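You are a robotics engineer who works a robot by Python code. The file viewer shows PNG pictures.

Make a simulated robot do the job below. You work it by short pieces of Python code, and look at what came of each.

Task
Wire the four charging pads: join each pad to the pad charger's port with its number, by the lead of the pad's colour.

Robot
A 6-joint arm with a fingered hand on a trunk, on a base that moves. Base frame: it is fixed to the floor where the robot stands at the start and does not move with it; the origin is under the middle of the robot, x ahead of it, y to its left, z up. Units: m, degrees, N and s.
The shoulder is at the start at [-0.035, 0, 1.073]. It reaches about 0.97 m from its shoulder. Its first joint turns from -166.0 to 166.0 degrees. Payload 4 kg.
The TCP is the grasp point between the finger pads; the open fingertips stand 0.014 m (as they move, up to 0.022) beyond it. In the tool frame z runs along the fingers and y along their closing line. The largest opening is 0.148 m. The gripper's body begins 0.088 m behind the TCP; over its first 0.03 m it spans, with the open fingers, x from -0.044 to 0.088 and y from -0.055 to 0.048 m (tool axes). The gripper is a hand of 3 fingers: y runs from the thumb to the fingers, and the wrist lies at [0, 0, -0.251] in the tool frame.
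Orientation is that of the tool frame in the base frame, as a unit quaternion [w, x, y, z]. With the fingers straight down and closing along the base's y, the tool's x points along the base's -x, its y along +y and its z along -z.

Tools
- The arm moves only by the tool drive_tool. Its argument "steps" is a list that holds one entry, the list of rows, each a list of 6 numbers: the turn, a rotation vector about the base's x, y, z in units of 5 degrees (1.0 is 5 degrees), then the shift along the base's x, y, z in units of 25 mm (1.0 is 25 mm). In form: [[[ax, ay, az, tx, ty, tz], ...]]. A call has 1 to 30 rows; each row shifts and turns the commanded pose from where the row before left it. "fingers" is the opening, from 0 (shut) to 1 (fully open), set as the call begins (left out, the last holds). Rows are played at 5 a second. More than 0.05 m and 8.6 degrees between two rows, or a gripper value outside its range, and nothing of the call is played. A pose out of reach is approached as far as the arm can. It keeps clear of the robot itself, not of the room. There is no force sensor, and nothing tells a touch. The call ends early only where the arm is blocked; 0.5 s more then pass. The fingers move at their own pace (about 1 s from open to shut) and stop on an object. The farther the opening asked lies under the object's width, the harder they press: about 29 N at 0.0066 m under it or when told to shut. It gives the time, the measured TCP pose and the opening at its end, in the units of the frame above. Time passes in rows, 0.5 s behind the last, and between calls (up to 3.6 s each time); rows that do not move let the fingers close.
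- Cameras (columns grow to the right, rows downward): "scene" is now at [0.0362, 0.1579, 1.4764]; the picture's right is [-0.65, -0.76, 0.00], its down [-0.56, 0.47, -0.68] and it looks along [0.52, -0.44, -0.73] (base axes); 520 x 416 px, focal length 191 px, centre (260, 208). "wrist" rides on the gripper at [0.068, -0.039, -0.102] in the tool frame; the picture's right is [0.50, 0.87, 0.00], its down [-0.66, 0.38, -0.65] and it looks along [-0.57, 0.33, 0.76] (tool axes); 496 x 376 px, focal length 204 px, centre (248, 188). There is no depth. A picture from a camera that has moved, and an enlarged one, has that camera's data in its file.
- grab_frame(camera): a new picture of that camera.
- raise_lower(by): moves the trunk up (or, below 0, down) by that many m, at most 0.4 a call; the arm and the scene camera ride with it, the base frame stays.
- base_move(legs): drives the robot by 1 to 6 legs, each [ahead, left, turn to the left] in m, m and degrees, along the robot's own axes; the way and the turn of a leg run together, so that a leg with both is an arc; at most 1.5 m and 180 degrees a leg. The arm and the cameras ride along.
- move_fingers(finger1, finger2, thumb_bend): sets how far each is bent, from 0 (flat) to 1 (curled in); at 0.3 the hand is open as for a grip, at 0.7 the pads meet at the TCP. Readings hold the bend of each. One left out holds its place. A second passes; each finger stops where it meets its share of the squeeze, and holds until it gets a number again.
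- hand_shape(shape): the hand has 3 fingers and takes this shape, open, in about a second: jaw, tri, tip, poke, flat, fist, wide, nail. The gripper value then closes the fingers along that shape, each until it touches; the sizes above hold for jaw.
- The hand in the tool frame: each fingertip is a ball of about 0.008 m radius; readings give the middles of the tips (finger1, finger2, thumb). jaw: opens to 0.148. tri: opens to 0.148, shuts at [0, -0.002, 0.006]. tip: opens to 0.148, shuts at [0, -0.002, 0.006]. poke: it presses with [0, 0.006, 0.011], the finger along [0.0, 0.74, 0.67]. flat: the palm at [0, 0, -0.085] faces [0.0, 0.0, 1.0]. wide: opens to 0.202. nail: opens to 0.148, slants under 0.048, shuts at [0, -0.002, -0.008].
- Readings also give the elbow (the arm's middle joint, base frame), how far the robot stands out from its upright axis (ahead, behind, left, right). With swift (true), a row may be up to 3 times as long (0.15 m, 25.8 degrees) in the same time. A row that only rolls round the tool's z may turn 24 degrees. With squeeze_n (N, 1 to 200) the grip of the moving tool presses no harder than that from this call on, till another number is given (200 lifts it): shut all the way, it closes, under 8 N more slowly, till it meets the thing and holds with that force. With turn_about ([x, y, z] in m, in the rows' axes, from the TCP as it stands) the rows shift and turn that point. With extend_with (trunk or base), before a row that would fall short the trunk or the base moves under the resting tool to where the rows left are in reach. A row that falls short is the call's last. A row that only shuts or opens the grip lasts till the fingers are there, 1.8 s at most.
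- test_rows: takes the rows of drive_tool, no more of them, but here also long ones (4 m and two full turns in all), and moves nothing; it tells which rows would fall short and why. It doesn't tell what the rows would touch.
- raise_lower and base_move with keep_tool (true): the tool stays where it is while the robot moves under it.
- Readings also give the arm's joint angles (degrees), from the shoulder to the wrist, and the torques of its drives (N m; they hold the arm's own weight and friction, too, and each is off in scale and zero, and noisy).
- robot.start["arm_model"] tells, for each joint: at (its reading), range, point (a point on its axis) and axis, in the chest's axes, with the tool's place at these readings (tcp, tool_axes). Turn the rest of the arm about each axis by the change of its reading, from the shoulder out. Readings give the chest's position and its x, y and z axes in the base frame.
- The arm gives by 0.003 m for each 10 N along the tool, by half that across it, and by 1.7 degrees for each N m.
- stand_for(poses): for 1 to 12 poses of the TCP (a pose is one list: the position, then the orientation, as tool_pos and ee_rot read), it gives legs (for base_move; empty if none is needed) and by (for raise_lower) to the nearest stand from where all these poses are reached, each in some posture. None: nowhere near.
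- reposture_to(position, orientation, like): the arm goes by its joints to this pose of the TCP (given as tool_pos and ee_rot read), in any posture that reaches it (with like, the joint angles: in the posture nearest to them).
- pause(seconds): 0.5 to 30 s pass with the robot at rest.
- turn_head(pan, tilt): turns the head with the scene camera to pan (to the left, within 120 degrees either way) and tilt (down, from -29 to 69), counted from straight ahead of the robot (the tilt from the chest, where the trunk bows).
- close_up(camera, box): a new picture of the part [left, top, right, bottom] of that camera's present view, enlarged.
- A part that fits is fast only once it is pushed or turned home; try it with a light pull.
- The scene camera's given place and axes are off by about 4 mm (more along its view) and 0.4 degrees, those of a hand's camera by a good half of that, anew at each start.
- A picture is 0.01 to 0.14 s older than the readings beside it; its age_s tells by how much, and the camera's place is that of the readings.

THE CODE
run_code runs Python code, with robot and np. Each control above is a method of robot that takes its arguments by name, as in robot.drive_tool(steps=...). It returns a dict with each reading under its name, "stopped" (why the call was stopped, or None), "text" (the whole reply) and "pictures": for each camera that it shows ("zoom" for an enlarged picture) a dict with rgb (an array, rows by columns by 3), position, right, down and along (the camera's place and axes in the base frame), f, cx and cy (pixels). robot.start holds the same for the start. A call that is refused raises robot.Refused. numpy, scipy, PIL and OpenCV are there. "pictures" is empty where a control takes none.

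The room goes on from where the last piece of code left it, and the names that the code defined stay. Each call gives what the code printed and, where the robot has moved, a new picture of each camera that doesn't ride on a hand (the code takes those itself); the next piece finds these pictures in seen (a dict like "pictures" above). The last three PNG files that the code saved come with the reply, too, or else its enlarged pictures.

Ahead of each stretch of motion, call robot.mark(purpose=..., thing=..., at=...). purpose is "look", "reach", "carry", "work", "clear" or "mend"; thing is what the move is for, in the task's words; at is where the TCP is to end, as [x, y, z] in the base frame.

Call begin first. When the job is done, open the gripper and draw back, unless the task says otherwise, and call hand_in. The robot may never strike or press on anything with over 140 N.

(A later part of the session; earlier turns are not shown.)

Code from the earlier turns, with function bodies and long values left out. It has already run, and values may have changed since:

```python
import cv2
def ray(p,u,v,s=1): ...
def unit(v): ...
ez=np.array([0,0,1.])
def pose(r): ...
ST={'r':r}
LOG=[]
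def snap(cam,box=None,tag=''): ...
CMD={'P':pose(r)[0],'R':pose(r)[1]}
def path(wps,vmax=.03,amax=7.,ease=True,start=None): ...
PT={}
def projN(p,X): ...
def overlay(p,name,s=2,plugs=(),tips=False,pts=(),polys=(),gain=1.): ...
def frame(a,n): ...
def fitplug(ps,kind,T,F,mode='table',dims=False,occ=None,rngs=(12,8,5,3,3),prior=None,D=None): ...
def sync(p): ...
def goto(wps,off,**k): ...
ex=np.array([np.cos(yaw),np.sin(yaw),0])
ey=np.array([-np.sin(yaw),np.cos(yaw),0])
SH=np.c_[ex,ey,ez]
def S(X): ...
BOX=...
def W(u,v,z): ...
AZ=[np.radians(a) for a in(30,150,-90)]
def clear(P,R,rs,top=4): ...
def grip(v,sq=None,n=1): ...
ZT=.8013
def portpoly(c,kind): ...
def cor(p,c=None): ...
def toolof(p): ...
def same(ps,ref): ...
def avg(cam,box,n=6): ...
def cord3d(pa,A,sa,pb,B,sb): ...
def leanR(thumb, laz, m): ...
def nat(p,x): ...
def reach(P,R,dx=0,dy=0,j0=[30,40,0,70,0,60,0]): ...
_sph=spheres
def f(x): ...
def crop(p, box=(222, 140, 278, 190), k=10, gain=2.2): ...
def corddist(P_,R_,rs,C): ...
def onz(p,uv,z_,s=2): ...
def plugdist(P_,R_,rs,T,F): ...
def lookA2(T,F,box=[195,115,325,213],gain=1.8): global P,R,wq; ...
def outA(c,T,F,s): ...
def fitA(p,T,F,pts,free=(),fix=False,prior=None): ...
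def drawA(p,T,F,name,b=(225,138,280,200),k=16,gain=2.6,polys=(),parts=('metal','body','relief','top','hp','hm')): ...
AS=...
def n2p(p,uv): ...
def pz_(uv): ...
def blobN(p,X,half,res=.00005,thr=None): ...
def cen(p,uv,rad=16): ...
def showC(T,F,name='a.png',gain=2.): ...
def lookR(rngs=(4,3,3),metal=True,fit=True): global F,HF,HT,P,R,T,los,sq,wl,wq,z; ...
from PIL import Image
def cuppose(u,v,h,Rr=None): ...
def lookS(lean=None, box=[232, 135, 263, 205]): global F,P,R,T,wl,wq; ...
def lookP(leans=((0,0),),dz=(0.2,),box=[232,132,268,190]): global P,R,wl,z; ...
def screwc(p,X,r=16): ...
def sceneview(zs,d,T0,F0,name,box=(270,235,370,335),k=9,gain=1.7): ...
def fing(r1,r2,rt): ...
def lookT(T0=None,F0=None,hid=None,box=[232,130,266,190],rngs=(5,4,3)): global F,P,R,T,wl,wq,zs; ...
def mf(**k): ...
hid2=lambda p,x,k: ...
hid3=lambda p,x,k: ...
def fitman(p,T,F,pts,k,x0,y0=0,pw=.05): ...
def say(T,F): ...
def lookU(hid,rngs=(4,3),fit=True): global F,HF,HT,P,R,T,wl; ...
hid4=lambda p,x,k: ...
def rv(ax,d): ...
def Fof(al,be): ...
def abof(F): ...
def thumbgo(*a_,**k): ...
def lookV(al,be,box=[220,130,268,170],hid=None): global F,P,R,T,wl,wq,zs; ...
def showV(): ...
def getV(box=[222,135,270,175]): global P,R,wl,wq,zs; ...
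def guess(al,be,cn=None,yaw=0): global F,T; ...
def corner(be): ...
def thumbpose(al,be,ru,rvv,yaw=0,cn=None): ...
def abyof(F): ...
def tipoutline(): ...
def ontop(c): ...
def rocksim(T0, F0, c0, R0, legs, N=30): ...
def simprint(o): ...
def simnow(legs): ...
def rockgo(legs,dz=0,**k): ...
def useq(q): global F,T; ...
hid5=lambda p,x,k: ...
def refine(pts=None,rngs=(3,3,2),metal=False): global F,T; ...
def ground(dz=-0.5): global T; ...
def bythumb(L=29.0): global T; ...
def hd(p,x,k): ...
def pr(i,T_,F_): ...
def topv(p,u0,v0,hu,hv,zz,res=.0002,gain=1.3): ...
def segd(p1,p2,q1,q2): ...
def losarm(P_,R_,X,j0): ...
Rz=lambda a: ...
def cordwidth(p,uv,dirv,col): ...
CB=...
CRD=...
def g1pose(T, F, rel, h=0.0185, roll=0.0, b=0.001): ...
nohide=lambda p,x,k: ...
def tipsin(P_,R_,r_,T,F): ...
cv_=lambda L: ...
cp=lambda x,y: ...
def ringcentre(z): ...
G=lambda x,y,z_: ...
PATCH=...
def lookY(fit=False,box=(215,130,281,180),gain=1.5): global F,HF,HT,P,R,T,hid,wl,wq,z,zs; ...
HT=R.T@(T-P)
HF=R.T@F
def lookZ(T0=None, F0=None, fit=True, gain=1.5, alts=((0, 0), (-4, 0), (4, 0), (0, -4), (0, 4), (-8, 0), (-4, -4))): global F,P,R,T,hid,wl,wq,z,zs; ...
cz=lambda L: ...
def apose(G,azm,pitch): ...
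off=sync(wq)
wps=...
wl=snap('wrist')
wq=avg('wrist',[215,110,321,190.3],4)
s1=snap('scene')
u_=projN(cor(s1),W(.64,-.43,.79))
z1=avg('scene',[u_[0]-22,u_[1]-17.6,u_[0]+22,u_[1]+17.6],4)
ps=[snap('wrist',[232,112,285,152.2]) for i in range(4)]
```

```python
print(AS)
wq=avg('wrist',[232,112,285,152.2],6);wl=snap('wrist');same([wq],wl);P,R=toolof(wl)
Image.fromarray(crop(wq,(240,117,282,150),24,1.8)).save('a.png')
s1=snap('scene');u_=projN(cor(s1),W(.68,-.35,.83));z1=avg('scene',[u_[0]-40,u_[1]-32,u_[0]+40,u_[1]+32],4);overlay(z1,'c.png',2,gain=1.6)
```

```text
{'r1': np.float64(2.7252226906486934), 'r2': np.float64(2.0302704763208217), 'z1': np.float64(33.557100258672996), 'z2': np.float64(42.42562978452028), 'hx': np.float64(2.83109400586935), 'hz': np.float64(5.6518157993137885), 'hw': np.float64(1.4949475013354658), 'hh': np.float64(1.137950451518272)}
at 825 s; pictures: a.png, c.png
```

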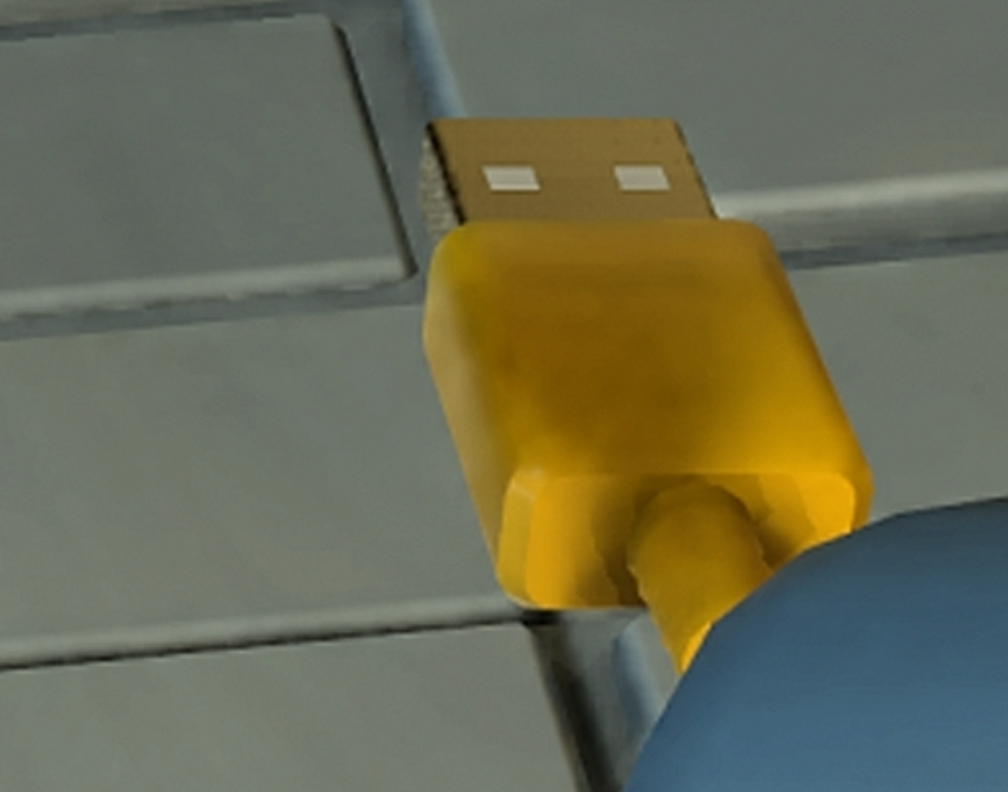

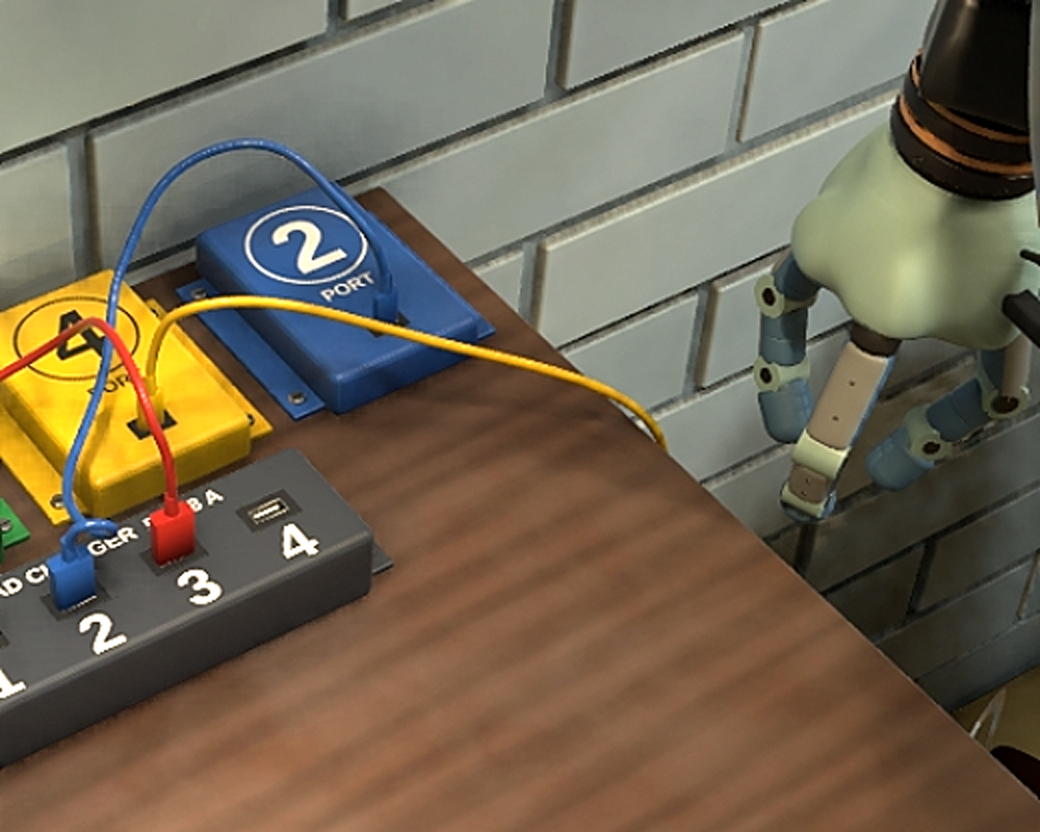

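```python
cA_=lambda L:[(240+x/24,117+y/24) for x,y in L]
pts={'metal':cA_([(420,180),(424,140),(430,120),(500,118),(600,118),(674,119),(695,165),(714,208),(428,225)]),
 'body':cA_([(480,220),(560,218),(650,218),(740,220),(770,245),(810,335),(850,425),(872,485),(440,245),(424,300),(424,345),(450,425),(480,520),(500,585),(540,609),(600,607)]),
 'hpb':cA_([(484,167),(510,167),(531,167),(540,189),(515,190),(493,190)]),'hmb':cA_([(613,167),(638,167),(661,167),(670,189),(645,190),(622,190)])}
o,d=ray(cor(wq),*n2p(wq,(240+550/24,117+135/24)));T0=o+d*.225;F0=frame(-ez,ex)
H=outA(cor(wq),T0,F0,AS);print(nat(wq,H['hpb'].mean(0)),nat(wq,H['hmb'].mean(0)))
if nat(wq,H['hpb'].mean(0))[0]>nat(wq,H['hmb'].mean(0))[0]: pts['hpb'],pts['hmb']=pts['hmb'],pts['hpb']
T,F,_=fitA(wq,T0,F0,pts);T,F,_=fitA(wq,T,F,pts)
print(S(T).round(4),'a',S(F[:,2]).round(3),'n',S(F[:,1]).round(3))
drawA(wq,T,F,'a.png',b=(240,117,282,150),k=24,gain=1.8,parts=('metal','body','relief','top','hpb','hmb'))
Xc=cord3d(wl,[(580,355),(610,385),(640,413),(668,438)],2,z1,[(480,353),(540,368),(590,383),(625,402),(650,422),(665,448)],2)
Xc2=cord3d(wl,[(840,555),(880,580),(930,610),(985,640)],2,z1,[(160,335),(185,310),(230,301),(280,303),(340,315),(400,332),(480,353),(540,368),(590,383)],2)
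print(S(onz(z1,(610,392),ZT+.002)),S(onz(z1,(590,383),ZT+.002)))
```

```text
[266.6602 123.0462] [261.1768 123.523 ]
rms 0.68
rms 0.68
[ 0.6535 -0.4401  0.6791] a [ 0.042  0.006 -0.999] n [ 0.995 -0.089  0.041]
(580, 355) [ 0.6746 -0.4302  0.7611] 11.18 125
(610, 385) [ 0.6708 -0.4222  0.7761] 5.27 125
(640, 413) [ 0.6663 -0.4152  0.7898] 0.57 125
(668, 438) [ 0.6658 -0.4094  0.8019] 0.1 112
(840, 555) [ 0.681  -0.3658  0.8436] 0.04 182
(880, 580) [ 0.6915 -0.35    0.8498] 0.02 160
(930, 610) [ 0.7056 -0.3285  0.8579] 0.04 137
(985, 640) [ 0.7144 -0.3097  0.8674] 0.02 119
[ 0.6937 -0.4071  0.8033] [ 0.7021 -0.4037  0.8033]
at 825 s; pictures: a.png
```

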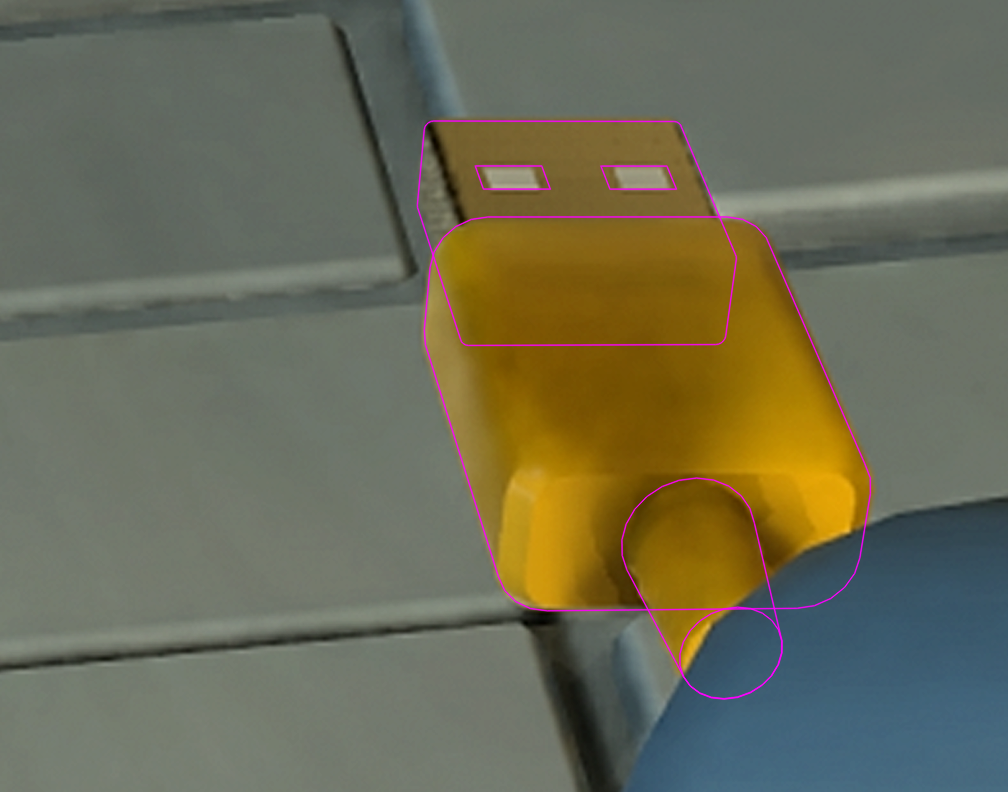

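```python
import inspect
print(ST.keys());print({k:v for k,v in ST['r'].items() if k not in('pictures','text')})
print('T',S(T),'F',(SH.T@F).round(3));print(BOX);print(AS);print(AZ);print('PATCH',[(n,S(X).round(4),h) for n,X,h in PATCH]);print({k:S(v).round(4) for k,v in PT.items()})
print('CB',[S(c).round(3) for c in CB]);print('CRD',[S(c).round(3) for c in CRD])
print('ex',ex,'ey',ey)
s0=snap('scene');w0=snap('wrist')
Image.fromarray(cv2.resize(s0['rgb'],None,fx=2,fy=2,interpolation=cv2.INTER_CUBIC)).save('a.png');Image.fromarray(cv2.resize(w0['rgb'],None,fx=2,fy=2,interpolation=cv2.INTER_CUBIC)).save('b.png')
```

```text
dict_keys(['r'])
{'stopped': None, 't': 823.1, 'tool_pos': [0.5598, -0.55, 0.7892], 'ee_rot': [0.028, 0.337, 0.939, 0.067], 'width': 0.0285, 'shape': 'jaw', 'bend': [0.62, 0.62, 0.62], 'fingertips': [[0.0198, 0.0112, 0.0063], [-0.0191, 0.0114, 0.0072], [0.0, -0.0233, 0.0059]], 'joint angles': [48.3, 58.3, 0.0, 58.5, 18.2, 58.7, -108.2], 'joint torques': [3.87, -24.24, 0.3, -6.74, 0.11, -0.11, 0.02], 'elbow': [0.3418, -0.3341, 1.197], "joints allow a turn about the tool's z of": [280.0, -60.0], 'trunk travel left (down, up)': [-0.225, 0.092], 'robot x, y, heading': [0.1291, -0.0757, -0.1], 'stands out': [0.492, 0.303, 0.359, 0.555], 'chest position': [0.0638, -0.0814, 1.0762], 'chest axes': [[0.9856, 0.0, -0.1693], [0.0, 1.0, 0.0], [0.1693, 0.0, 0.9856]], 'head pan, tilt': [-40.4, 47.0]}
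T [ 0.6535 -0.4401  0.6791] F [[ 0.089  0.995  0.042]
 [ 0.996 -0.089  0.006]
 [ 0.009  0.041 -0.999]]
{'shelf': ([0.438, -0.405, 0.777], [0.85, 0.045, 0.8018]), 'charger': ([0.654, -0.268, 0.8018], [0.708, -0.091, 0.837]), 'wall': ([0.855, -2, 0], [1.2, 2, 3]), 'sideboard': ([0.445, 0.055, 0], [0.85, 1.5, 0.8038]), 'bank': ([0.55, 0.1, 0.8018], [0.66, 0.26, 0.92]), 'gpad': ([0.741, np.float64(-0.1593153013266643), 0.8018], [0.846, np.float64(-0.0913153013266643), 0.825]), 'bpad': ([0.741, np.float64(-0.3744985799684054), 0.8018], [0.846, np.float64(-0.30649857996840546), 0.825]), 'rpad': ([0.741, np.float64(-0.05163852673719654), 0.8018], [0.846, np.float64(0.016361473262803468), 0.825]), 'ypad': ([0.741, np.float64(-0.26707059772801317), 0.8018], [0.846, np.float64(-0.19907059772801317), 0.825]), 'gC': ([0.752, -0.131, 0.824], [0.76, -0.119, 0.851]), 'bA': ([0.68, np.float64(-0.1669096543070784), 0.836], [0.688, np.float64(-0.15170965430707842), 0.857]), 'bAr': ([0.681, np.float64(-0.16230965430707842), 0.857], [0.687, np.float64(-0.1563096543070784), 0.867]), 'gA': ([0.68, np.float64(-0.12692851526334437), 0.836], [0.688, np.float64(-0.11172851526334437), 0.859]), 'gAr': ([0.681, np.float64(-0.12232851526334437), 0.859], [0.687, np.float64(-0.11632851526334437), 0.869]), 'rA': ([0.679, -0.2072, 0.836], [0.688, -0.1912, 0.859]), 'rAr': ([0.68, -0.2025, 0.859], [0.687, -0.196, 0.869]), 'bC': ([0.752, -0.347, 0.824], [0.76, -0.335, 0.851]), 'rC': ([0.752, -0.0235, 0.824], [0.76, -0.0115, 0.851]), 'yC': ([0.752, -0.2392, 0.824], [0.76, -0.2272, 0.851])}
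{'r1': np.float64(2.7252226906486934), 'r2': np.float64(2.0302704763208217), 'z1': np.float64(33.557100258672996), 'z2': np.float64(42.42562978452028), 'hx': np.float64(2.83109400586935), 'hz': np.float64(5.6518157993137885), 'hw': np.float64(1.4949475013354658), 'hh': np.float64(1.137950451518272)}
[np.float64(0.5235987755982988), np.float64(2.6179938779914944), np.float64(-1.5707963267948966)]
PATCH [('ys1', array([ 0.7554, -0.191 ,  0.8054]), (0.007, 0.007)), ('ys2', array([ 0.8297, -0.191 ,  0.8054]), (0.007, 0.007)), ('gs4', array([ 0.83  , -0.167 ,  0.8054]), (0.005, 0.005)), ('four', array([ 0.8126, -0.2307,  0.8242]), (0.011, 0.013)), ('5V', array([ 0.7   , -0.2039,  0.8364]), (0.009, 0.005)), ('8A', array([ 0.6996, -0.2217,  0.8364]), (0.009, 0.005)), ('pc', array([ 0.7532, -0.2267,  0.8242]), (0.0035, 0.0035))]
{'bCt': array([0.5841, 0.0238, 0.8053]), 'bpad': array([ 0.7561, -0.341 ,  0.8242]), 'bs1': array([ 0.7542, -0.2976,  0.8054]), 'bs2': array([ 0.8293, -0.299 ,  0.8054]), 'chs1': array([ 0.6706, -0.0845,  0.8053]), 'chs2': array([ 0.6925, -0.0847,  0.8054]), 'gCt': array([0.6233, 0.0275, 0.8053]), 'gpad': array([ 0.7563, -0.1253,  0.8242]), 'gs1': array([ 0.7553, -0.0837,  0.8054]), 'gs2': array([ 0.8294, -0.0835,  0.8054]), 'p1': array([ 0.6834, -0.1193,  0.8364]), 'p2': array([ 0.6833, -0.1593,  0.8364]), 'p3': array([ 0.6834, -0.1992,  0.8364]), 'p4': array([ 0.6834, -0.2391,  0.8365]), 'rCt': array([0.5159, 0.021 , 0.8053]), 'rpad': array([ 0.7563, -0.0175,  0.8242]), 'rs1': array([ 0.7555, -0.0598,  0.8054]), 'rs2': array([ 0.8294, -0.0599,  0.8054]), 'rs3': array([0.7554, 0.0245, 0.8054]), 'yAt': array([0.4689, 0.0188, 0.8078]), 'ypad': array([ 0.7562, -0.2332,  0.8242]), 'ys1': array([ 0.7554, -0.1914,  0.8054]), 'ys2': array([ 0.8291, -0.1916,  0.8053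]), 'n1': array([ 0.664 , -0.1186,  0.8364]), 'n2': array([ 0.6644, -0.1586,  0.8364]), 'n3': array([ 0.6648, -0.1984,  0.8364]), 'n4': array([ 0.6642, -0.2394,  0.8365])}
CB [array([ 0.683, -0.159,  0.866]), array([ 0.681, -0.16 ,  0.872]), array([ 0.677, -0.169,  0.873]), array([ 0.69 , -0.173,  0.863]), array([ 0.708, -0.179,  0.857]), array([ 0.727, -0.191,  0.857]), array([ 0.747, -0.206,  0.86 ]), array([ 0.772, -0.224,  0.864]), array([ 0.79 , -0.241,  0.872]), array([ 0.8  , -0.26 ,  0.886]), array([ 0.804, -0.279,  0.898]), array([ 0.802, -0.291,  0.901]), array([ 0.798, -0.305,  0.898]), array([ 0.785, -0.325,  0.89 ]), array([ 0.768, -0.338,  0.872]), array([ 0.757, -0.341,  0.845])]
CRD [array([ 0.683, -0.199,  0.866]), array([ 0.688, -0.2  ,  0.888]), array([ 0.693, -0.198,  0.899]), array([ 0.7  , -0.198,  0.905]), array([ 0.708, -0.2  ,  0.906]), array([ 0.73 , -0.202,  0.903]), array([ 0.75 , -0.203,  0.893]), array([ 0.77 , -0.195,  0.877]), array([ 0.785, -0.17 ,  0.862]), array([ 0.785, -0.1  ,  0.85 ]), array([ 0.77 , -0.05 ,  0.846]), array([ 0.757, -0.02 ,  0.84 ])]
ex [ 0.9911 -0.1332  0.    ] ey [0.1332 0.9911 0.    ]
at 825 s; pictures: a.png, b.png
```

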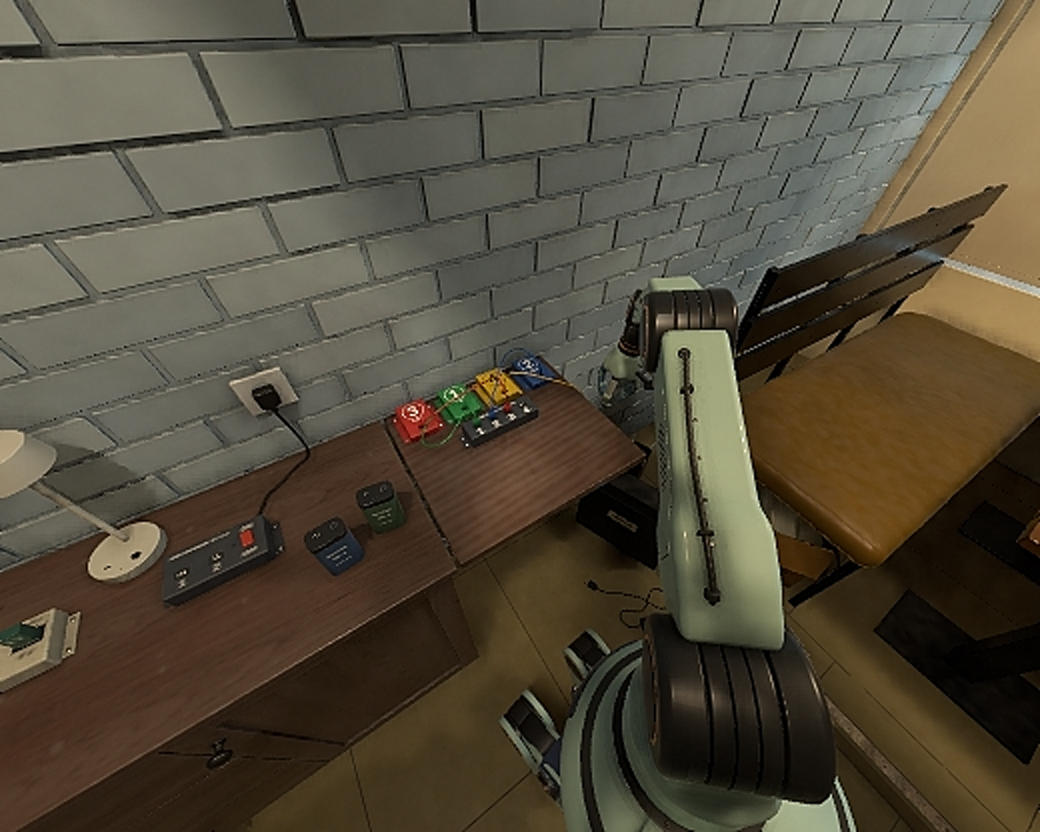

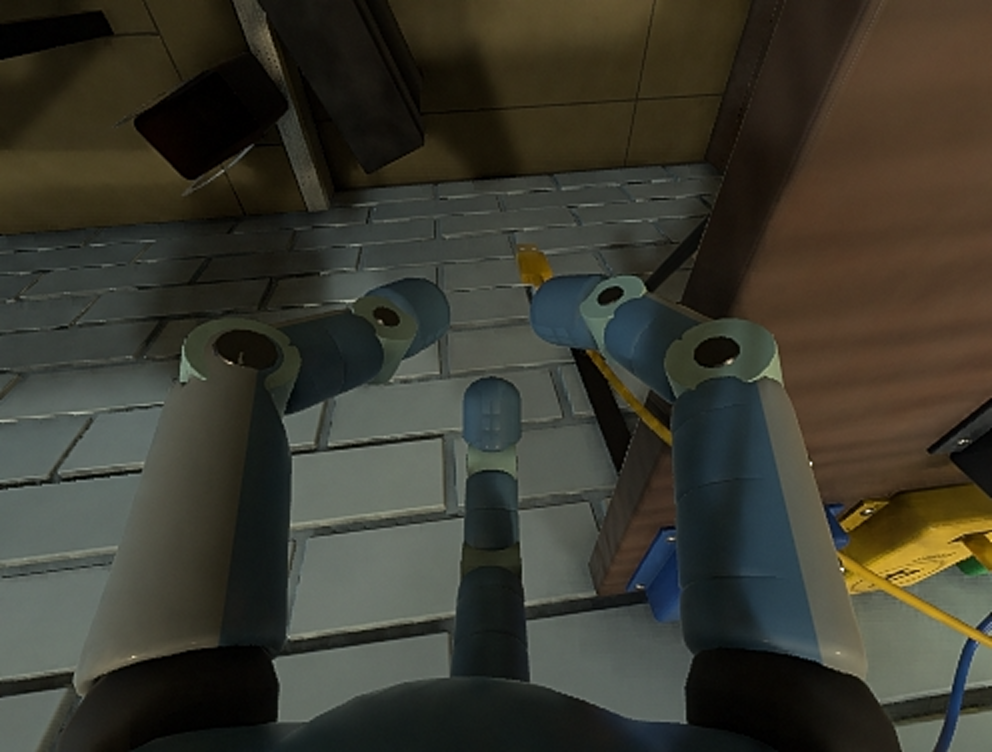

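```python
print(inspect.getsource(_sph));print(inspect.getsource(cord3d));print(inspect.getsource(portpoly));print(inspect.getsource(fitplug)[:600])
print('HT',HT,'HF',HF.round(3))
Gp=T-F[:,2]*.0245
for th in (260,270,280):
  for laz in (255,270):
    for m in (6,10,14,18):
        R_=leanR(th,laz,m);P_=Gp-R_@[0,0,.006]
        print(th,laz,m,clear(P_,R_,.024,2),clear(P_,R_,.012,1),reach(P_,R_,j0=ST['r']['joint angles']))
R4=leanR(270,0,0)
for h in (.0485,.0205,.024):
    P4=PT['p4']+ez*(h+.006)
    print(h,clear(P4,R4,.012,3),corddist(P4,R4,.012,np.array(CRD)),corddist(P4,R4,.012,np.array(CB)),reach(P4,R4,j0=ST['r']['joint angles']))
```

```text
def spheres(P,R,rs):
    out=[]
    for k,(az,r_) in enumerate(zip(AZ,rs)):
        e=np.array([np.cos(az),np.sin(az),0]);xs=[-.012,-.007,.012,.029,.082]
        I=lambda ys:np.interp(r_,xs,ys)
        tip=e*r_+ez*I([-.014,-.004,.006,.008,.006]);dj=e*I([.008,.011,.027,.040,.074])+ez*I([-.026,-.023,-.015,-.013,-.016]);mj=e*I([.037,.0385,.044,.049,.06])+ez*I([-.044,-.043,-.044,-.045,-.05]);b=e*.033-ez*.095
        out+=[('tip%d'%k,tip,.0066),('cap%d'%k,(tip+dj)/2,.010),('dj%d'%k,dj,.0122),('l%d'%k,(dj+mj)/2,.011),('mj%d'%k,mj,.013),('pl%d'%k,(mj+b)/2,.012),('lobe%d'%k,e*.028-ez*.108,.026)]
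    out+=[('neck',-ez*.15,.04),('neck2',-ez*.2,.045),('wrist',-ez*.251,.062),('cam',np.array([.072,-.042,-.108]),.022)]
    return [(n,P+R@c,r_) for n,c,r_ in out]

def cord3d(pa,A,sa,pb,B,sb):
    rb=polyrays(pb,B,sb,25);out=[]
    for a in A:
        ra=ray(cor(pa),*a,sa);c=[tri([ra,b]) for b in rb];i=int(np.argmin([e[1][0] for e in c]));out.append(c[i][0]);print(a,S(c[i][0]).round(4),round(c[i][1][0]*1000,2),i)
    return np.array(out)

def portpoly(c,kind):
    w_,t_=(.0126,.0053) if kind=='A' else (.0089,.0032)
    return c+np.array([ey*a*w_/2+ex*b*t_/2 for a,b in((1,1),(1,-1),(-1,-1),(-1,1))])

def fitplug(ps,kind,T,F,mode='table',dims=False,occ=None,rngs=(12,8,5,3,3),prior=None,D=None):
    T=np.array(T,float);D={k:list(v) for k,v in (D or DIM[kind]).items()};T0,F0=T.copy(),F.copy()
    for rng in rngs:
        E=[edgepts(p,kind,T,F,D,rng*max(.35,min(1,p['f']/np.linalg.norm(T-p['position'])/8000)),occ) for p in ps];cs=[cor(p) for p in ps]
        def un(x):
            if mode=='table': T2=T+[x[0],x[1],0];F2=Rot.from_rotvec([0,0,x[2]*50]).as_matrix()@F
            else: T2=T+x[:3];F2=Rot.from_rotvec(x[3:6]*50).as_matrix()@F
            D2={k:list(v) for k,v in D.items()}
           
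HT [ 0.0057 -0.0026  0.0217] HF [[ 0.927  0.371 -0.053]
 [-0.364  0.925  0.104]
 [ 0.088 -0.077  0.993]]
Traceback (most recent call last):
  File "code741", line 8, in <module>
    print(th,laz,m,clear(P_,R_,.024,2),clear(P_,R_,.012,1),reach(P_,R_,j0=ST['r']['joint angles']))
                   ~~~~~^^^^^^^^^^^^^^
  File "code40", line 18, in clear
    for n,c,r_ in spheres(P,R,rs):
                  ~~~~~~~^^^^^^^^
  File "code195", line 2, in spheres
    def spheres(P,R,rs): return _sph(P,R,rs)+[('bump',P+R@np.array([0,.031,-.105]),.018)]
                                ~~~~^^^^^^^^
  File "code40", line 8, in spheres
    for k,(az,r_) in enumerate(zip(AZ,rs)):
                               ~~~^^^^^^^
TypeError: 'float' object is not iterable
at 825 s; pictures: none, as the robot has not moved
```

```python
Gp=T-F[:,2]*.0245
for th in (260,270,280):
  for laz in (255,270):
    for m in (6,10,14,18):
        R_=leanR(th,laz,m);P_=Gp-R_@[0,0,.006]
        print(th,laz,m,clear(P_,R_,[.024]*3,2),clear(P_,R_,[.012]*3,1),reach(P_,R_,j0=ST['r']['joint angles']))
R4=leanR(270,0,0)
for h in (.0485,.0205,.024):
    P4=PT['p4']+ez*(h+.006)
    print(h,clear(P4,R4,[.012]*3,3),corddist(P4,R4,[.012]*3,np.array(CRD)),corddist(P4,R4,[.012]*3,np.array(CB)),reach(P4,R4,j0=ST['r']['joint angles']))
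```

```text
260 255 6 [(np.float64(4.3), 'bump', 'shelf'), (np.float64(5.2), 'pl0', 'shelf')] [(np.float64(4.3), 'bump', 'shelf')] ([43.0, 68.0, 0.0, 52.0, 15.0, 57.0, -124.0], np.float64(0.0))
260 255 10 [(np.float64(10.4), 'pl0', 'shelf'), (np.float64(10.9), 'bump', 'shelf')] [(np.float64(10.9), 'bump', 'shelf')] ([45.0, 70.0, 0.0, 48.0, 19.0, 60.0, -127.0], np.float64(0.0))
260 255 14 [(np.float64(12.9), 'mj0', 'shelf'), (np.float64(15.6), 'pl0', 'shelf')] [(np.float64(15.1), 'mj0', 'shelf')] ([46.0, 72.0, 0.0, 44.0, 22.0, 65.0, -129.0], np.float64(0.0))
260 255 18 [(np.float64(15.2), 'mj0', 'shelf'), (np.float64(20.8), 'pl0', 'shelf')] [(np.float64(17.4), 'mj0', 'shelf')] ([47.0, 75.0, 0.0, 39.0, 25.0, 69.0, -131.0], np.float64(0.0))
260 270 6 [(np.float64(4.5), 'bump', 'shelf'), (np.float64(5.5), 'pl0', 'shelf')] [(np.float64(4.5), 'bump', 'shelf')] ([43.0, 69.0, 0.0, 49.0, 13.0, 59.0, -123.0], np.float64(0.0))
260 270 10 [(np.float64(10.0), 'mj0', 'shelf'), (np.float64(11.0), 'pl0', 'shelf')] [(np.float64(11.5), 'bump', 'shelf')] ([44.0, 72.0, 0.0, 43.0, 16.0, 65.0, -124.0], np.float64(0.0))
260 270 14 [(np.float64(11.6), 'mj0', 'shelf'), (np.float64(16.5), 'pl0', 'shelf')] [(np.float64(13.9), 'mj0', 'shelf')] ([45.0, 76.0, 0.0, 35.0, 19.0, 72.0, -125.0], np.float64(0.0))
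260 270 18 [(np.float64(14.0), 'mj0', 'shelf'), (np.float64(22.1), 'pl0', 'shelf')] [(np.float64(16.4), 'mj0', 'shelf')] ([46.0, 82.0, 0.0, 22.0, 21.0, 81.0, -125.0], np.float64(0.0))
270 255 6 [(np.float64(3.9), 'bump', 'shelf'), (np.float64(10.5), 'lobe0', 'shelf')] [(np.float64(3.9), 'bump', 'shelf')] ([43.0, 68.0, 0.0, 52.0, 15.0, 57.0, -134.0], np.float64(0.0))
270 255 10 [(np.float64(10.4), 'bump', 'shelf'), (np.float64(14.1), 'mj1', 'shelf')] [(np.float64(10.4), 'bump', 'shelf')] ([45.0, 70.0, 0.0, 48.0, 19.0, 60.0, -137.0], np.float64(0.0))
270 255 14 [(np.float64(16.2), 'mj1', 'shelf'), (np.float64(17.3), 'bump', 'shelf')] [(np.float64(17.3), 'bump', 'shelf')] ([46.0, 72.0, 0.0, 44.0, 22.0, 65.0, -139.0], np.float64(0.0))
270 255 18 [(np.float64(18.9), 'mj1', 'shelf'), (np.float64(21.7), 'mj0', 'shelf')] [(np.float64(20.9), 'mj1', 'shelf')] ([47.0, 75.0, 0.0, 39.0, 25.0, 69.0, -141.0], np.float64(0.0))
270 270 6 [(np.float64(4.2), 'bump', 'shelf'), (np.float64(11.2), 'lobe0', 'shelf')] [(np.float64(4.2), 'bump', 'shelf')] ([43.0, 69.0, 0.0, 49.0, 13.0, 59.0, -133.0], np.float64(0.0))
270 270 10 [(np.float64(11.1), 'bump', 'shelf'), (np.float64(15.4), 'mj0', 'shelf')] [(np.float64(11.1), 'bump', 'shelf')] ([44.0, 72.0, 0.0, 43.0, 16.0, 65.0, -134.0], np.float64(0.0))
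270 270 14 [(np.float64(17.7), 'mj0', 'shelf'), (np.float64(17.7), 'mj1', 'shelf')] [(np.float64(18.3), 'bump', 'shelf')] ([45.0, 76.0, 0.0, 35.0, 19.0, 72.0, -135.0], np.float64(0.0))
270 270 18 [(np.float64(20.5), 'mj0', 'shelf'), (np.float64(20.5), 'mj1', 'shelf')] [(np.float64(22.4), 'mj0', 'shelf')] ([46.0, 82.0, 0.0, 22.0, 21.0, 81.0, -135.0], np.float64(0.0))
280 255 6 [(np.float64(4.1), 'bump', 'shelf'), (np.float64(5.2), 'pl1', 'shelf')] [(np.float64(4.1), 'bump', 'shelf')] ([43.0, 68.0, 0.0, 52.0, 15.0, 57.0, -144.0], np.float64(0.0))
280 255 10 [(np.float64(8.7), 'mj1', 'shelf'), (np.float64(10.6), 'bump', 'shelf')] [(np.float64(10.6), 'bump', 'shelf')] ([45.0, 70.0, 0.0, 48.0, 19.0, 60.0, -147.0], np.float64(0.0))
280 255 14 [(np.float64(10.1), 'mj1', 'shelf'), (np.float64(16.1), 'pl1', 'shelf')] [(np.float64(12.5), 'mj1', 'shelf')] ([46.0, 72.0, 0.0, 44.0, 22.0, 65.0, -149.0], np.float64(0.0))
280 255 18 [(np.float64(12.4), 'mj1', 'shelf'), (np.float64(21.6), 'pl1', 'shelf')] [(np.float64(14.9), 'mj1', 'shelf')] ([47.0, 75.0, 0.0, 39.0, 25.0, 69.0, -151.0], np.float64(0.0))
280 270 6 [(np.float64(4.5), 'bump', 'shelf'), (np.float64(5.5), 'pl1', 'shelf')] [(np.float64(4.5), 'bump', 'shelf')] ([43.0, 69.0, 0.0, 49.0, 13.0, 59.0, -143.0], np.float64(0.0))
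280 270 10 [(np.float64(10.0), 'mj1', 'shelf'), (np.float64(11.0), 'pl1', 'shelf')] [(np.float64(11.5), 'bump', 'shelf')] ([44.0, 72.0, 0.0, 43.0, 16.0, 65.0, -144.0], np.float64(0.0))
280 270 14 [(np.float64(11.6), 'mj1', 'shelf'), (np.float64(16.5), 'pl1', 'shelf')] [(np.float64(13.9), 'mj1', 'shelf')] ([45.0, 76.0, 0.0, 35.0, 19.0, 72.0, -145.0], np.float64(0.0))
280 270 18 [(np.float64(14.0), 'mj1', 'shelf'), (np.float64(22.1), 'pl1', 'shelf')] [(np.float64(16.4), 'mj1', 'shelf')] ([46.0, 82.0, 0.0, 22.0, 21.0, 81.0, -145.0], np.float64(0.0))
0.0485 [(np.float64(28.6), 'tip0', 'rAr'), (np.float64(28.6), 'tip1', 'rAr'), (np.float64(30.0), 'cap0', 'rAr')] [(np.float64(11.8), 'dj1'), (np.float64(13.1), 'l1')] [(np.float64(48.4), 'cap1'), (np.float64(48.4), 'dj1')] ([25.0, 37.0, 0.0, 78.0, 5.0, 56.0, -110.0], np.float64(0.0))
0.0205 [(np.float64(13.4), 'tip0', 'charger'), (np.float64(13.4), 'tip1', 'charger'), (np.float64(13.4), 'tip2', 'charger')] [(np.float64(1.4), 'mj1'), (np.float64(11.4), 'l1')] [(np.float64(30.7), 'dj1'), (np.float64(34.2), 'l1')] ([25.0, 39.0, 0.0, 79.0, 5.0, 53.0, -110.0], np.float64(0.0))
0.024 [(np.float64(16.9), 'tip0', 'charger'), (np.float64(16.9), 'tip1', 'charger'), (np.float64(16.9), 'tip2', 'charger')] [(np.float64(2.3), 'mj1'), (np.float64(9.9), 'l1')] [(np.float64(32.4), 'dj1'), (np.float64(36.7), 'l1')] ([25.0, 39.0, 0.0, 79.0, 5.0, 53.0, -110.0], np.float64(0.0))
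at 825 s; pictures: none, as the robot has not moved
```

```python
Rg=leanR(270,260,11);Pg=Gp-Rg@[0,0,.006]
CY=np.array([T-F[:,2]*.042,W(.657,-.435,.745),W(.662,-.422,.78),W(.666,-.408,.803),W(.681,-.366,.844),W(.706,-.329,.858),W(.714,-.31,.867)])
wps=[(Pg+ex*-.008+ey*-.020+ez*.05,leanR(262,260,10.5)),(Pg+ey*-.007+ez*.016,Rg)]
rows,pp,rr=path(wps,vmax=.018)
for p_,R_ in zip(pp,rr): print(S(p_).round(3),clear(p_,R_,[.023]*3,1),corddist(p_,R_,[.023]*3,CY)[:1],plugdist(p_,R_,[.023]*3,T,F)[:1])
print(corddist(Pg,Rg,[.023]*3,CY),plugdist(Pg,Rg,[.023]*3,T,F))
print(robot.test_rows(steps=[rows.tolist()])['text'])
print(S(CMD['P']),S(pose(ST['r'])[0]),S(toolof(w0)[0]))
```

```text
[ 0.629 -0.469  0.792] [(np.float64(22.6), 'dj0', 'shelf')] [(np.float64(38.2), 'tip1')] [(np.float64(47.9), 'tip1')]
[ 0.631 -0.468  0.789] [(np.float64(23.0), 'dj0', 'shelf')] [(np.float64(35.1), 'tip1')] [(np.float64(44.7), 'tip1')]
[ 0.636 -0.467  0.781] [(np.float64(23.9), 'dj0', 'shelf')] [(np.float64(28.0), 'tip1')] [(np.float64(36.4), 'tip1')]
[ 0.64  -0.464  0.771] [(np.float64(24.2), 'l0', 'shelf')] [(np.float64(20.1), 'tip1')] [(np.float64(26.7), 'tip1')]
[ 0.644 -0.462  0.76 ] [(np.float64(23.1), 'mj0', 'shelf')] [(np.float64(12.6), 'tip1')] [(np.float64(17.0), 'tip1')]
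[ 0.648 -0.457  0.746] [(np.float64(20.7), 'mj0', 'shelf')] [(np.float64(7.9), 'tip1')] [(np.float64(10.2), 'tip1')]
[ 0.651 -0.451  0.733] [(np.float64(17.4), 'mj0', 'shelf')] [(np.float64(8.6), 'cap1')] [(np.float64(10.8), 'tip1')]
[ 0.652 -0.448  0.725] [(np.float64(15.8), 'mj1', 'shelf')] [(np.float64(11.0), 'cap1')] [(np.float64(10.7), 'tip0')]
[(np.float64(12.5), 'bump'), (np.float64(12.5), 'pl1')] [(np.float64(8.2), 'tip2'), (np.float64(9.6), 'tip1'), (np.float64(10.6), 'tip0')]
every row is in reach
fingertips at the last pose, as now bent (base frame): [[0.57, -0.519, 0.72], [0.609, -0.524, 0.721], [0.585, -0.555, 0.714]]
[ 0.6287 -0.4687  0.7916] [ 0.6281 -0.4705  0.7892] [ 0.6286 -0.4704  0.7893]
at 825 s; pictures: scene
```

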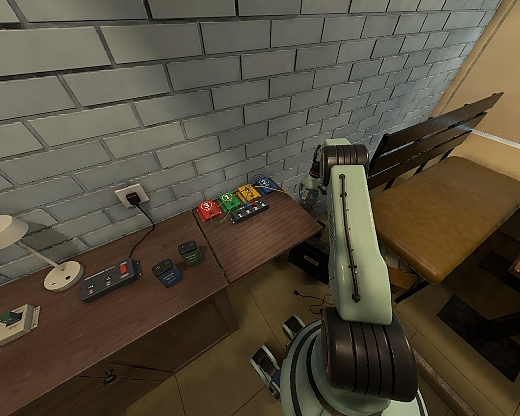

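```python
robot.mark(purpose='reach',thing='yellow lead, USB-A plug',at=[float(x) for x in Pg])
off=sync(w0)
goto(wps,off,vmax=.018)
lookA2(T,F,box=[195,105,325,203],gain=2.2)
drawA(wq,T,F,'b.png',b=(215,120,295,200),k=11,gain=3,parts=('metal','body','relief','top','hpb','hmb'))
w1=snap('wrist');Image.fromarray(cv2.resize(np.clip(w1['rgb']*1.5,0,255).astype(np.uint8),None,fx=2,fy=2,interpolation=cv2.INTER_CUBIC)).save('c.png')
```

```text
rows 7 t 826.5 pos [ 0.5883 -0.5335  0.7267] err mm [ 1.2 -3.8 -1. ] deg [ 0.18 -0.08 -0.18] j [45.5, 71.1, 0.0, 42.2, 18.2, 66.5, -136.2] tq [3.46, -25.5, -0.01, -6.74, 0.21, -0.03, -0.07] bend [0.62, 0.62, 0.62] tips [[0.0198, 0.0112, 0.0063], [-0.0191, 0.0114, 0.0072], [0.0, -0.0233, 0.0059]]
at 826 s; pictures: scene, a.png, b.png, c.png
```

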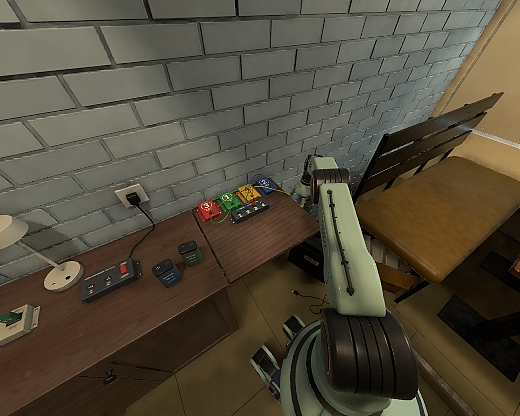

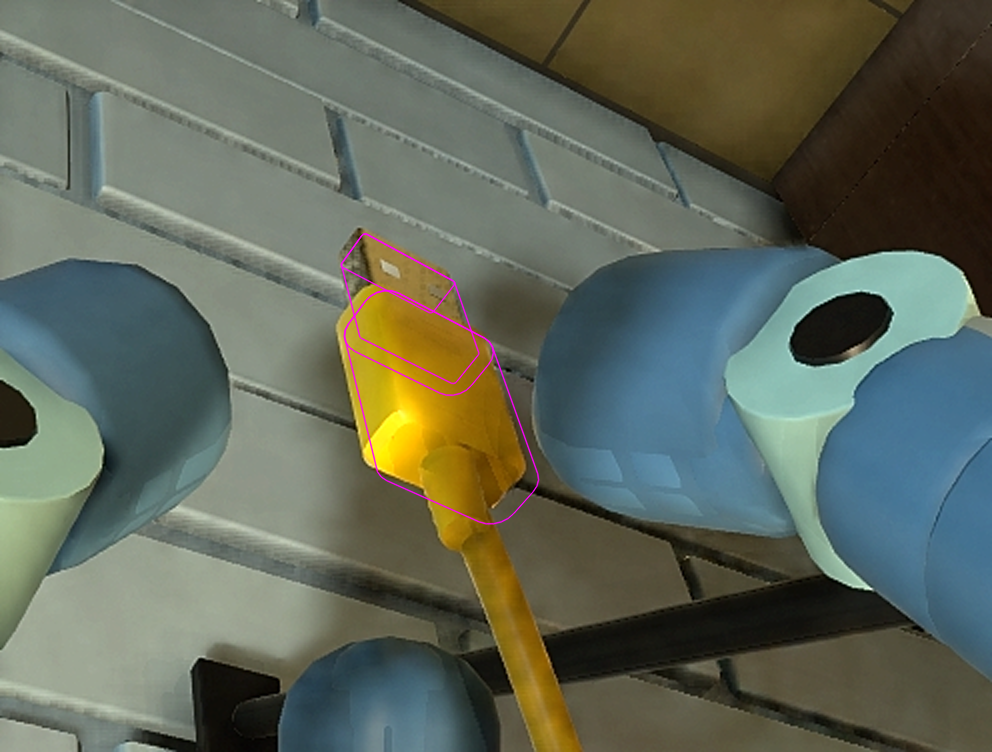

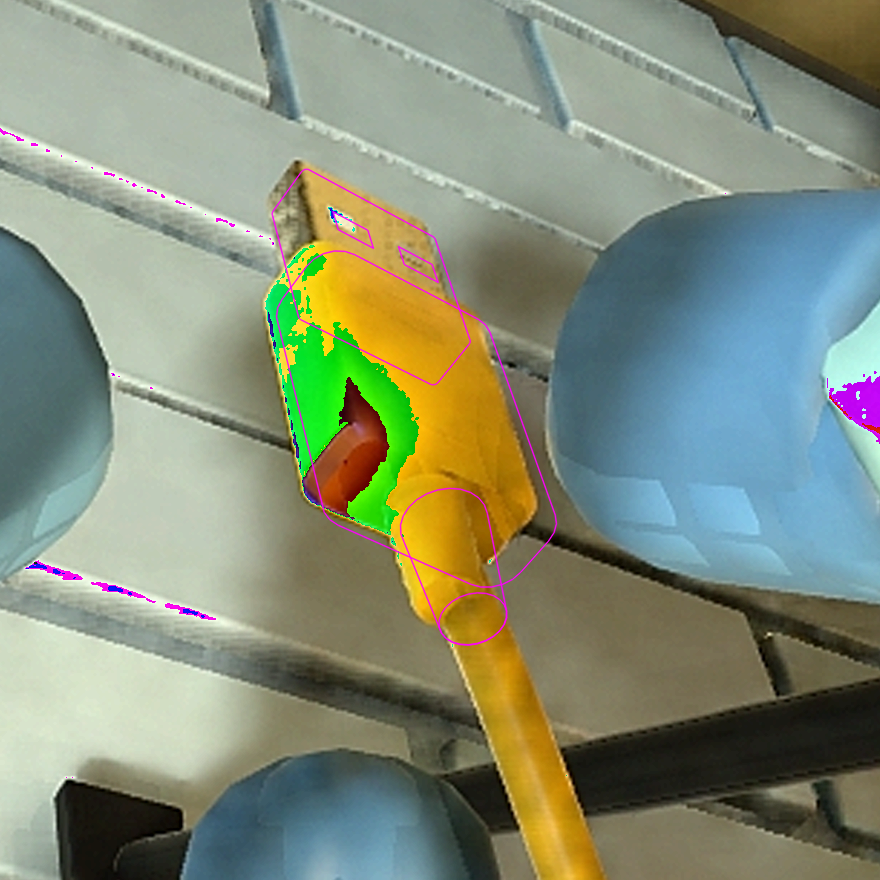

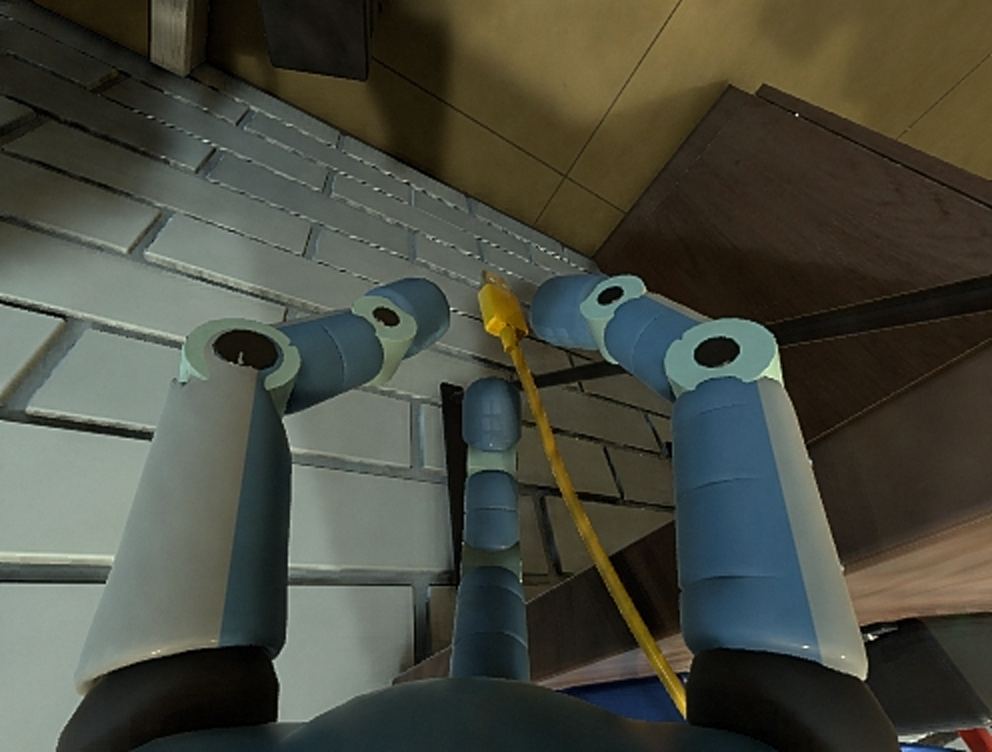

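```python
cv_=lambda L:[(215+x/11,120+y/11) for x,y in L]
pts={'metal':cv_([(299,161),(284,176),(269,200),(275,240),(360,194),(427,229),(440,268)]),
     'body':cv_([(266,305),(285,400),(303,493),(350,519),(537,500),(526,535),(511,410),(487,335),(290,262)]),
     'relief':cv_([(400,560),(413,603),(484,580)])}
T0_,F0_=T.copy(),F.copy()
o_,d_=w0['position'],unit(T-w0['position'])
pr=lambda T_,F_:np.r_[np.cross(T_-o_,d_)*1000*1.0,(F_[:,2]+ez)[:2]*30]
T,F=fitA(wq,T,F,pts,prior=pr)
print(S(T).round(4),(SH.T@F).round(3))
drawA(wq,T,F,'b.png',b=(215,120,295,200),k=11,gain=1.9,parts=('metal','body','relief','top','hpb','hmb'))
print('tips now',tipsin(P,R,.023,T,F), S(P), 'tq',ST['r']['joint torques'])
```

```text
rms 0.55
Traceback (most recent call last):
  File "code745", line 8, in <module>
    T,F=fitA(wq,T,F,pts,prior=pr)
    ^^^
ValueError: too many values to unpack (expected 2)
at 826 s; pictures: none, as the robot has not moved
```

```python
T,F,_s=fitA(wq,T0_,F0_,pts,prior=pr)
print(S(T).round(4),(SH.T@F).round(3))
drawA(wq,T,F,'b.png',b=(215,120,295,200),k=11,gain=1.9,parts=('metal','body','relief','top','hpb','hmb'))
print('tips now',tipsin(P,R,.023,T,F), S(P), 'tq',ST['r']['joint torques'])
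```

```text
rms 0.55
[ 0.6536 -0.4405  0.6782] [[ 0.078  0.996  0.046]
 [ 0.996 -0.079  0.033]
 [ 0.037  0.043 -0.998]]
tips now [[3.3, -19.0, -43.7], [6.5, 20.7, -43.1], [-29.0, 3.5, -38.0]] [ 0.6527 -0.4495  0.7255] tq [3.46, -25.5, -0.01, -6.74, 0.21, -0.03, -0.07]
at 826 s; pictures: b.png
```

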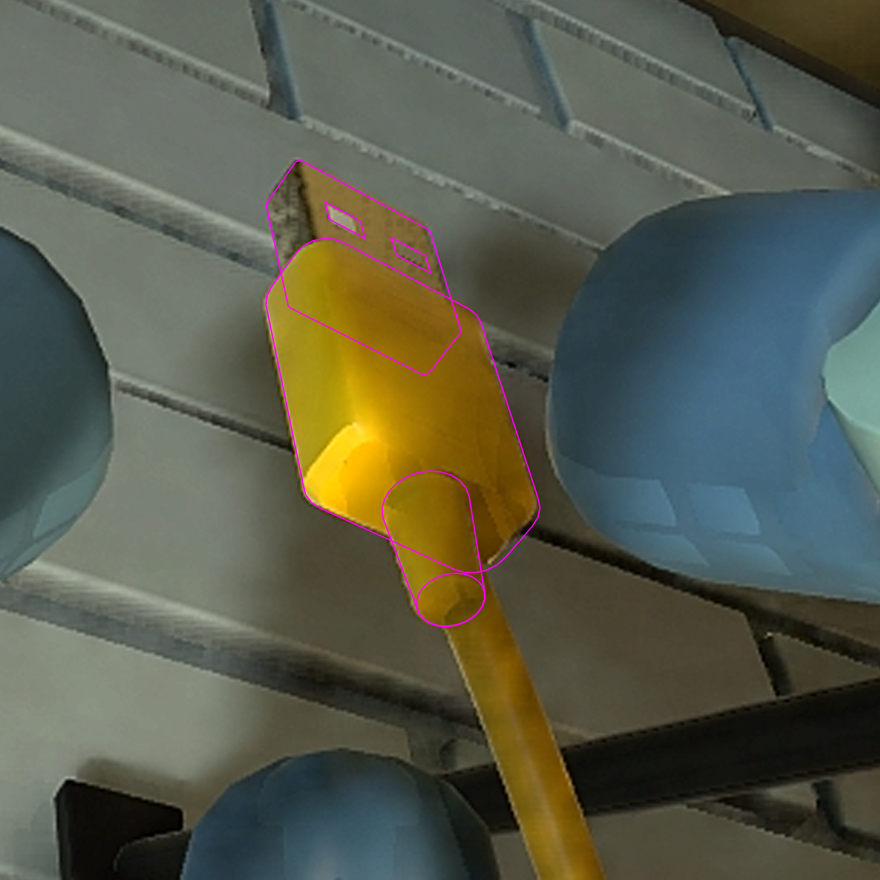

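```python
Gp=T-F[:,2]*.0245
Rg=leanR(266,258,10);Pg=Gp-Rg@[0,.001,.006]
print(clear(Pg,Rg,[.023]*3,2),plugdist(Pg,Rg,[.023]*3,T,F),tipsin(Pg,Rg,.012,T,F))
off=sync(wq)
goto([(Pg,Rg)],off,vmax=.008,fingers=.17)
lookA2(T,F,box=[195,115,325,213],gain=2.0)
drawA(wq,T,F,'b.png',b=(215,130,285,200),k=12,gain=1.9,parts=('metal','body','relief','top','hpb','hmb'))
print('tips',[(F.T@(P+R@t_-T)*1000).round(1).tolist() for t_ in wq['tips']],'G in tool',(R.T@(Gp-P)*1000).round(1))
```

```text
[(np.float64(11.9), 'bump', 'shelf'), (np.float64(15.9), 'pl0', 'shelf')] [(np.float64(9.5), 'tip2'), (np.float64(9.8), 'tip1'), (np.float64(9.9), 'tip0')] [[4.9, -10.4, -25.4], [5.0, 10.4, -25.0], [-12.9, 0.1, -22.7]]
rows 3 t 827.5 pos [ 0.5899 -0.5253  0.7097] err mm [ 2.6 -1.8 -0.9] deg [ 0.38 -0.02 -0.35] j [44.7, 71.2, 0.0, 44.9, 18.2, 62.8, -131.9] tq [4.1, -25.44, 0.26, -6.49, 0.19, -0.1, -0.06] bend [0.63, 0.63, 0.64] tips [[0.018, 0.0103, 0.0063], [-0.0181, 0.0097, 0.0056], [-0.0004, -0.0206, 0.0064]]
tips [[10.7, -16.7, -25.7], [10.2, 19.4, -25.5], [-19.8, 1.7, -20.9]] G in tool [ 1.3 -0.5  5.6]
at 828 s; pictures: scene, a.png, b.png
```

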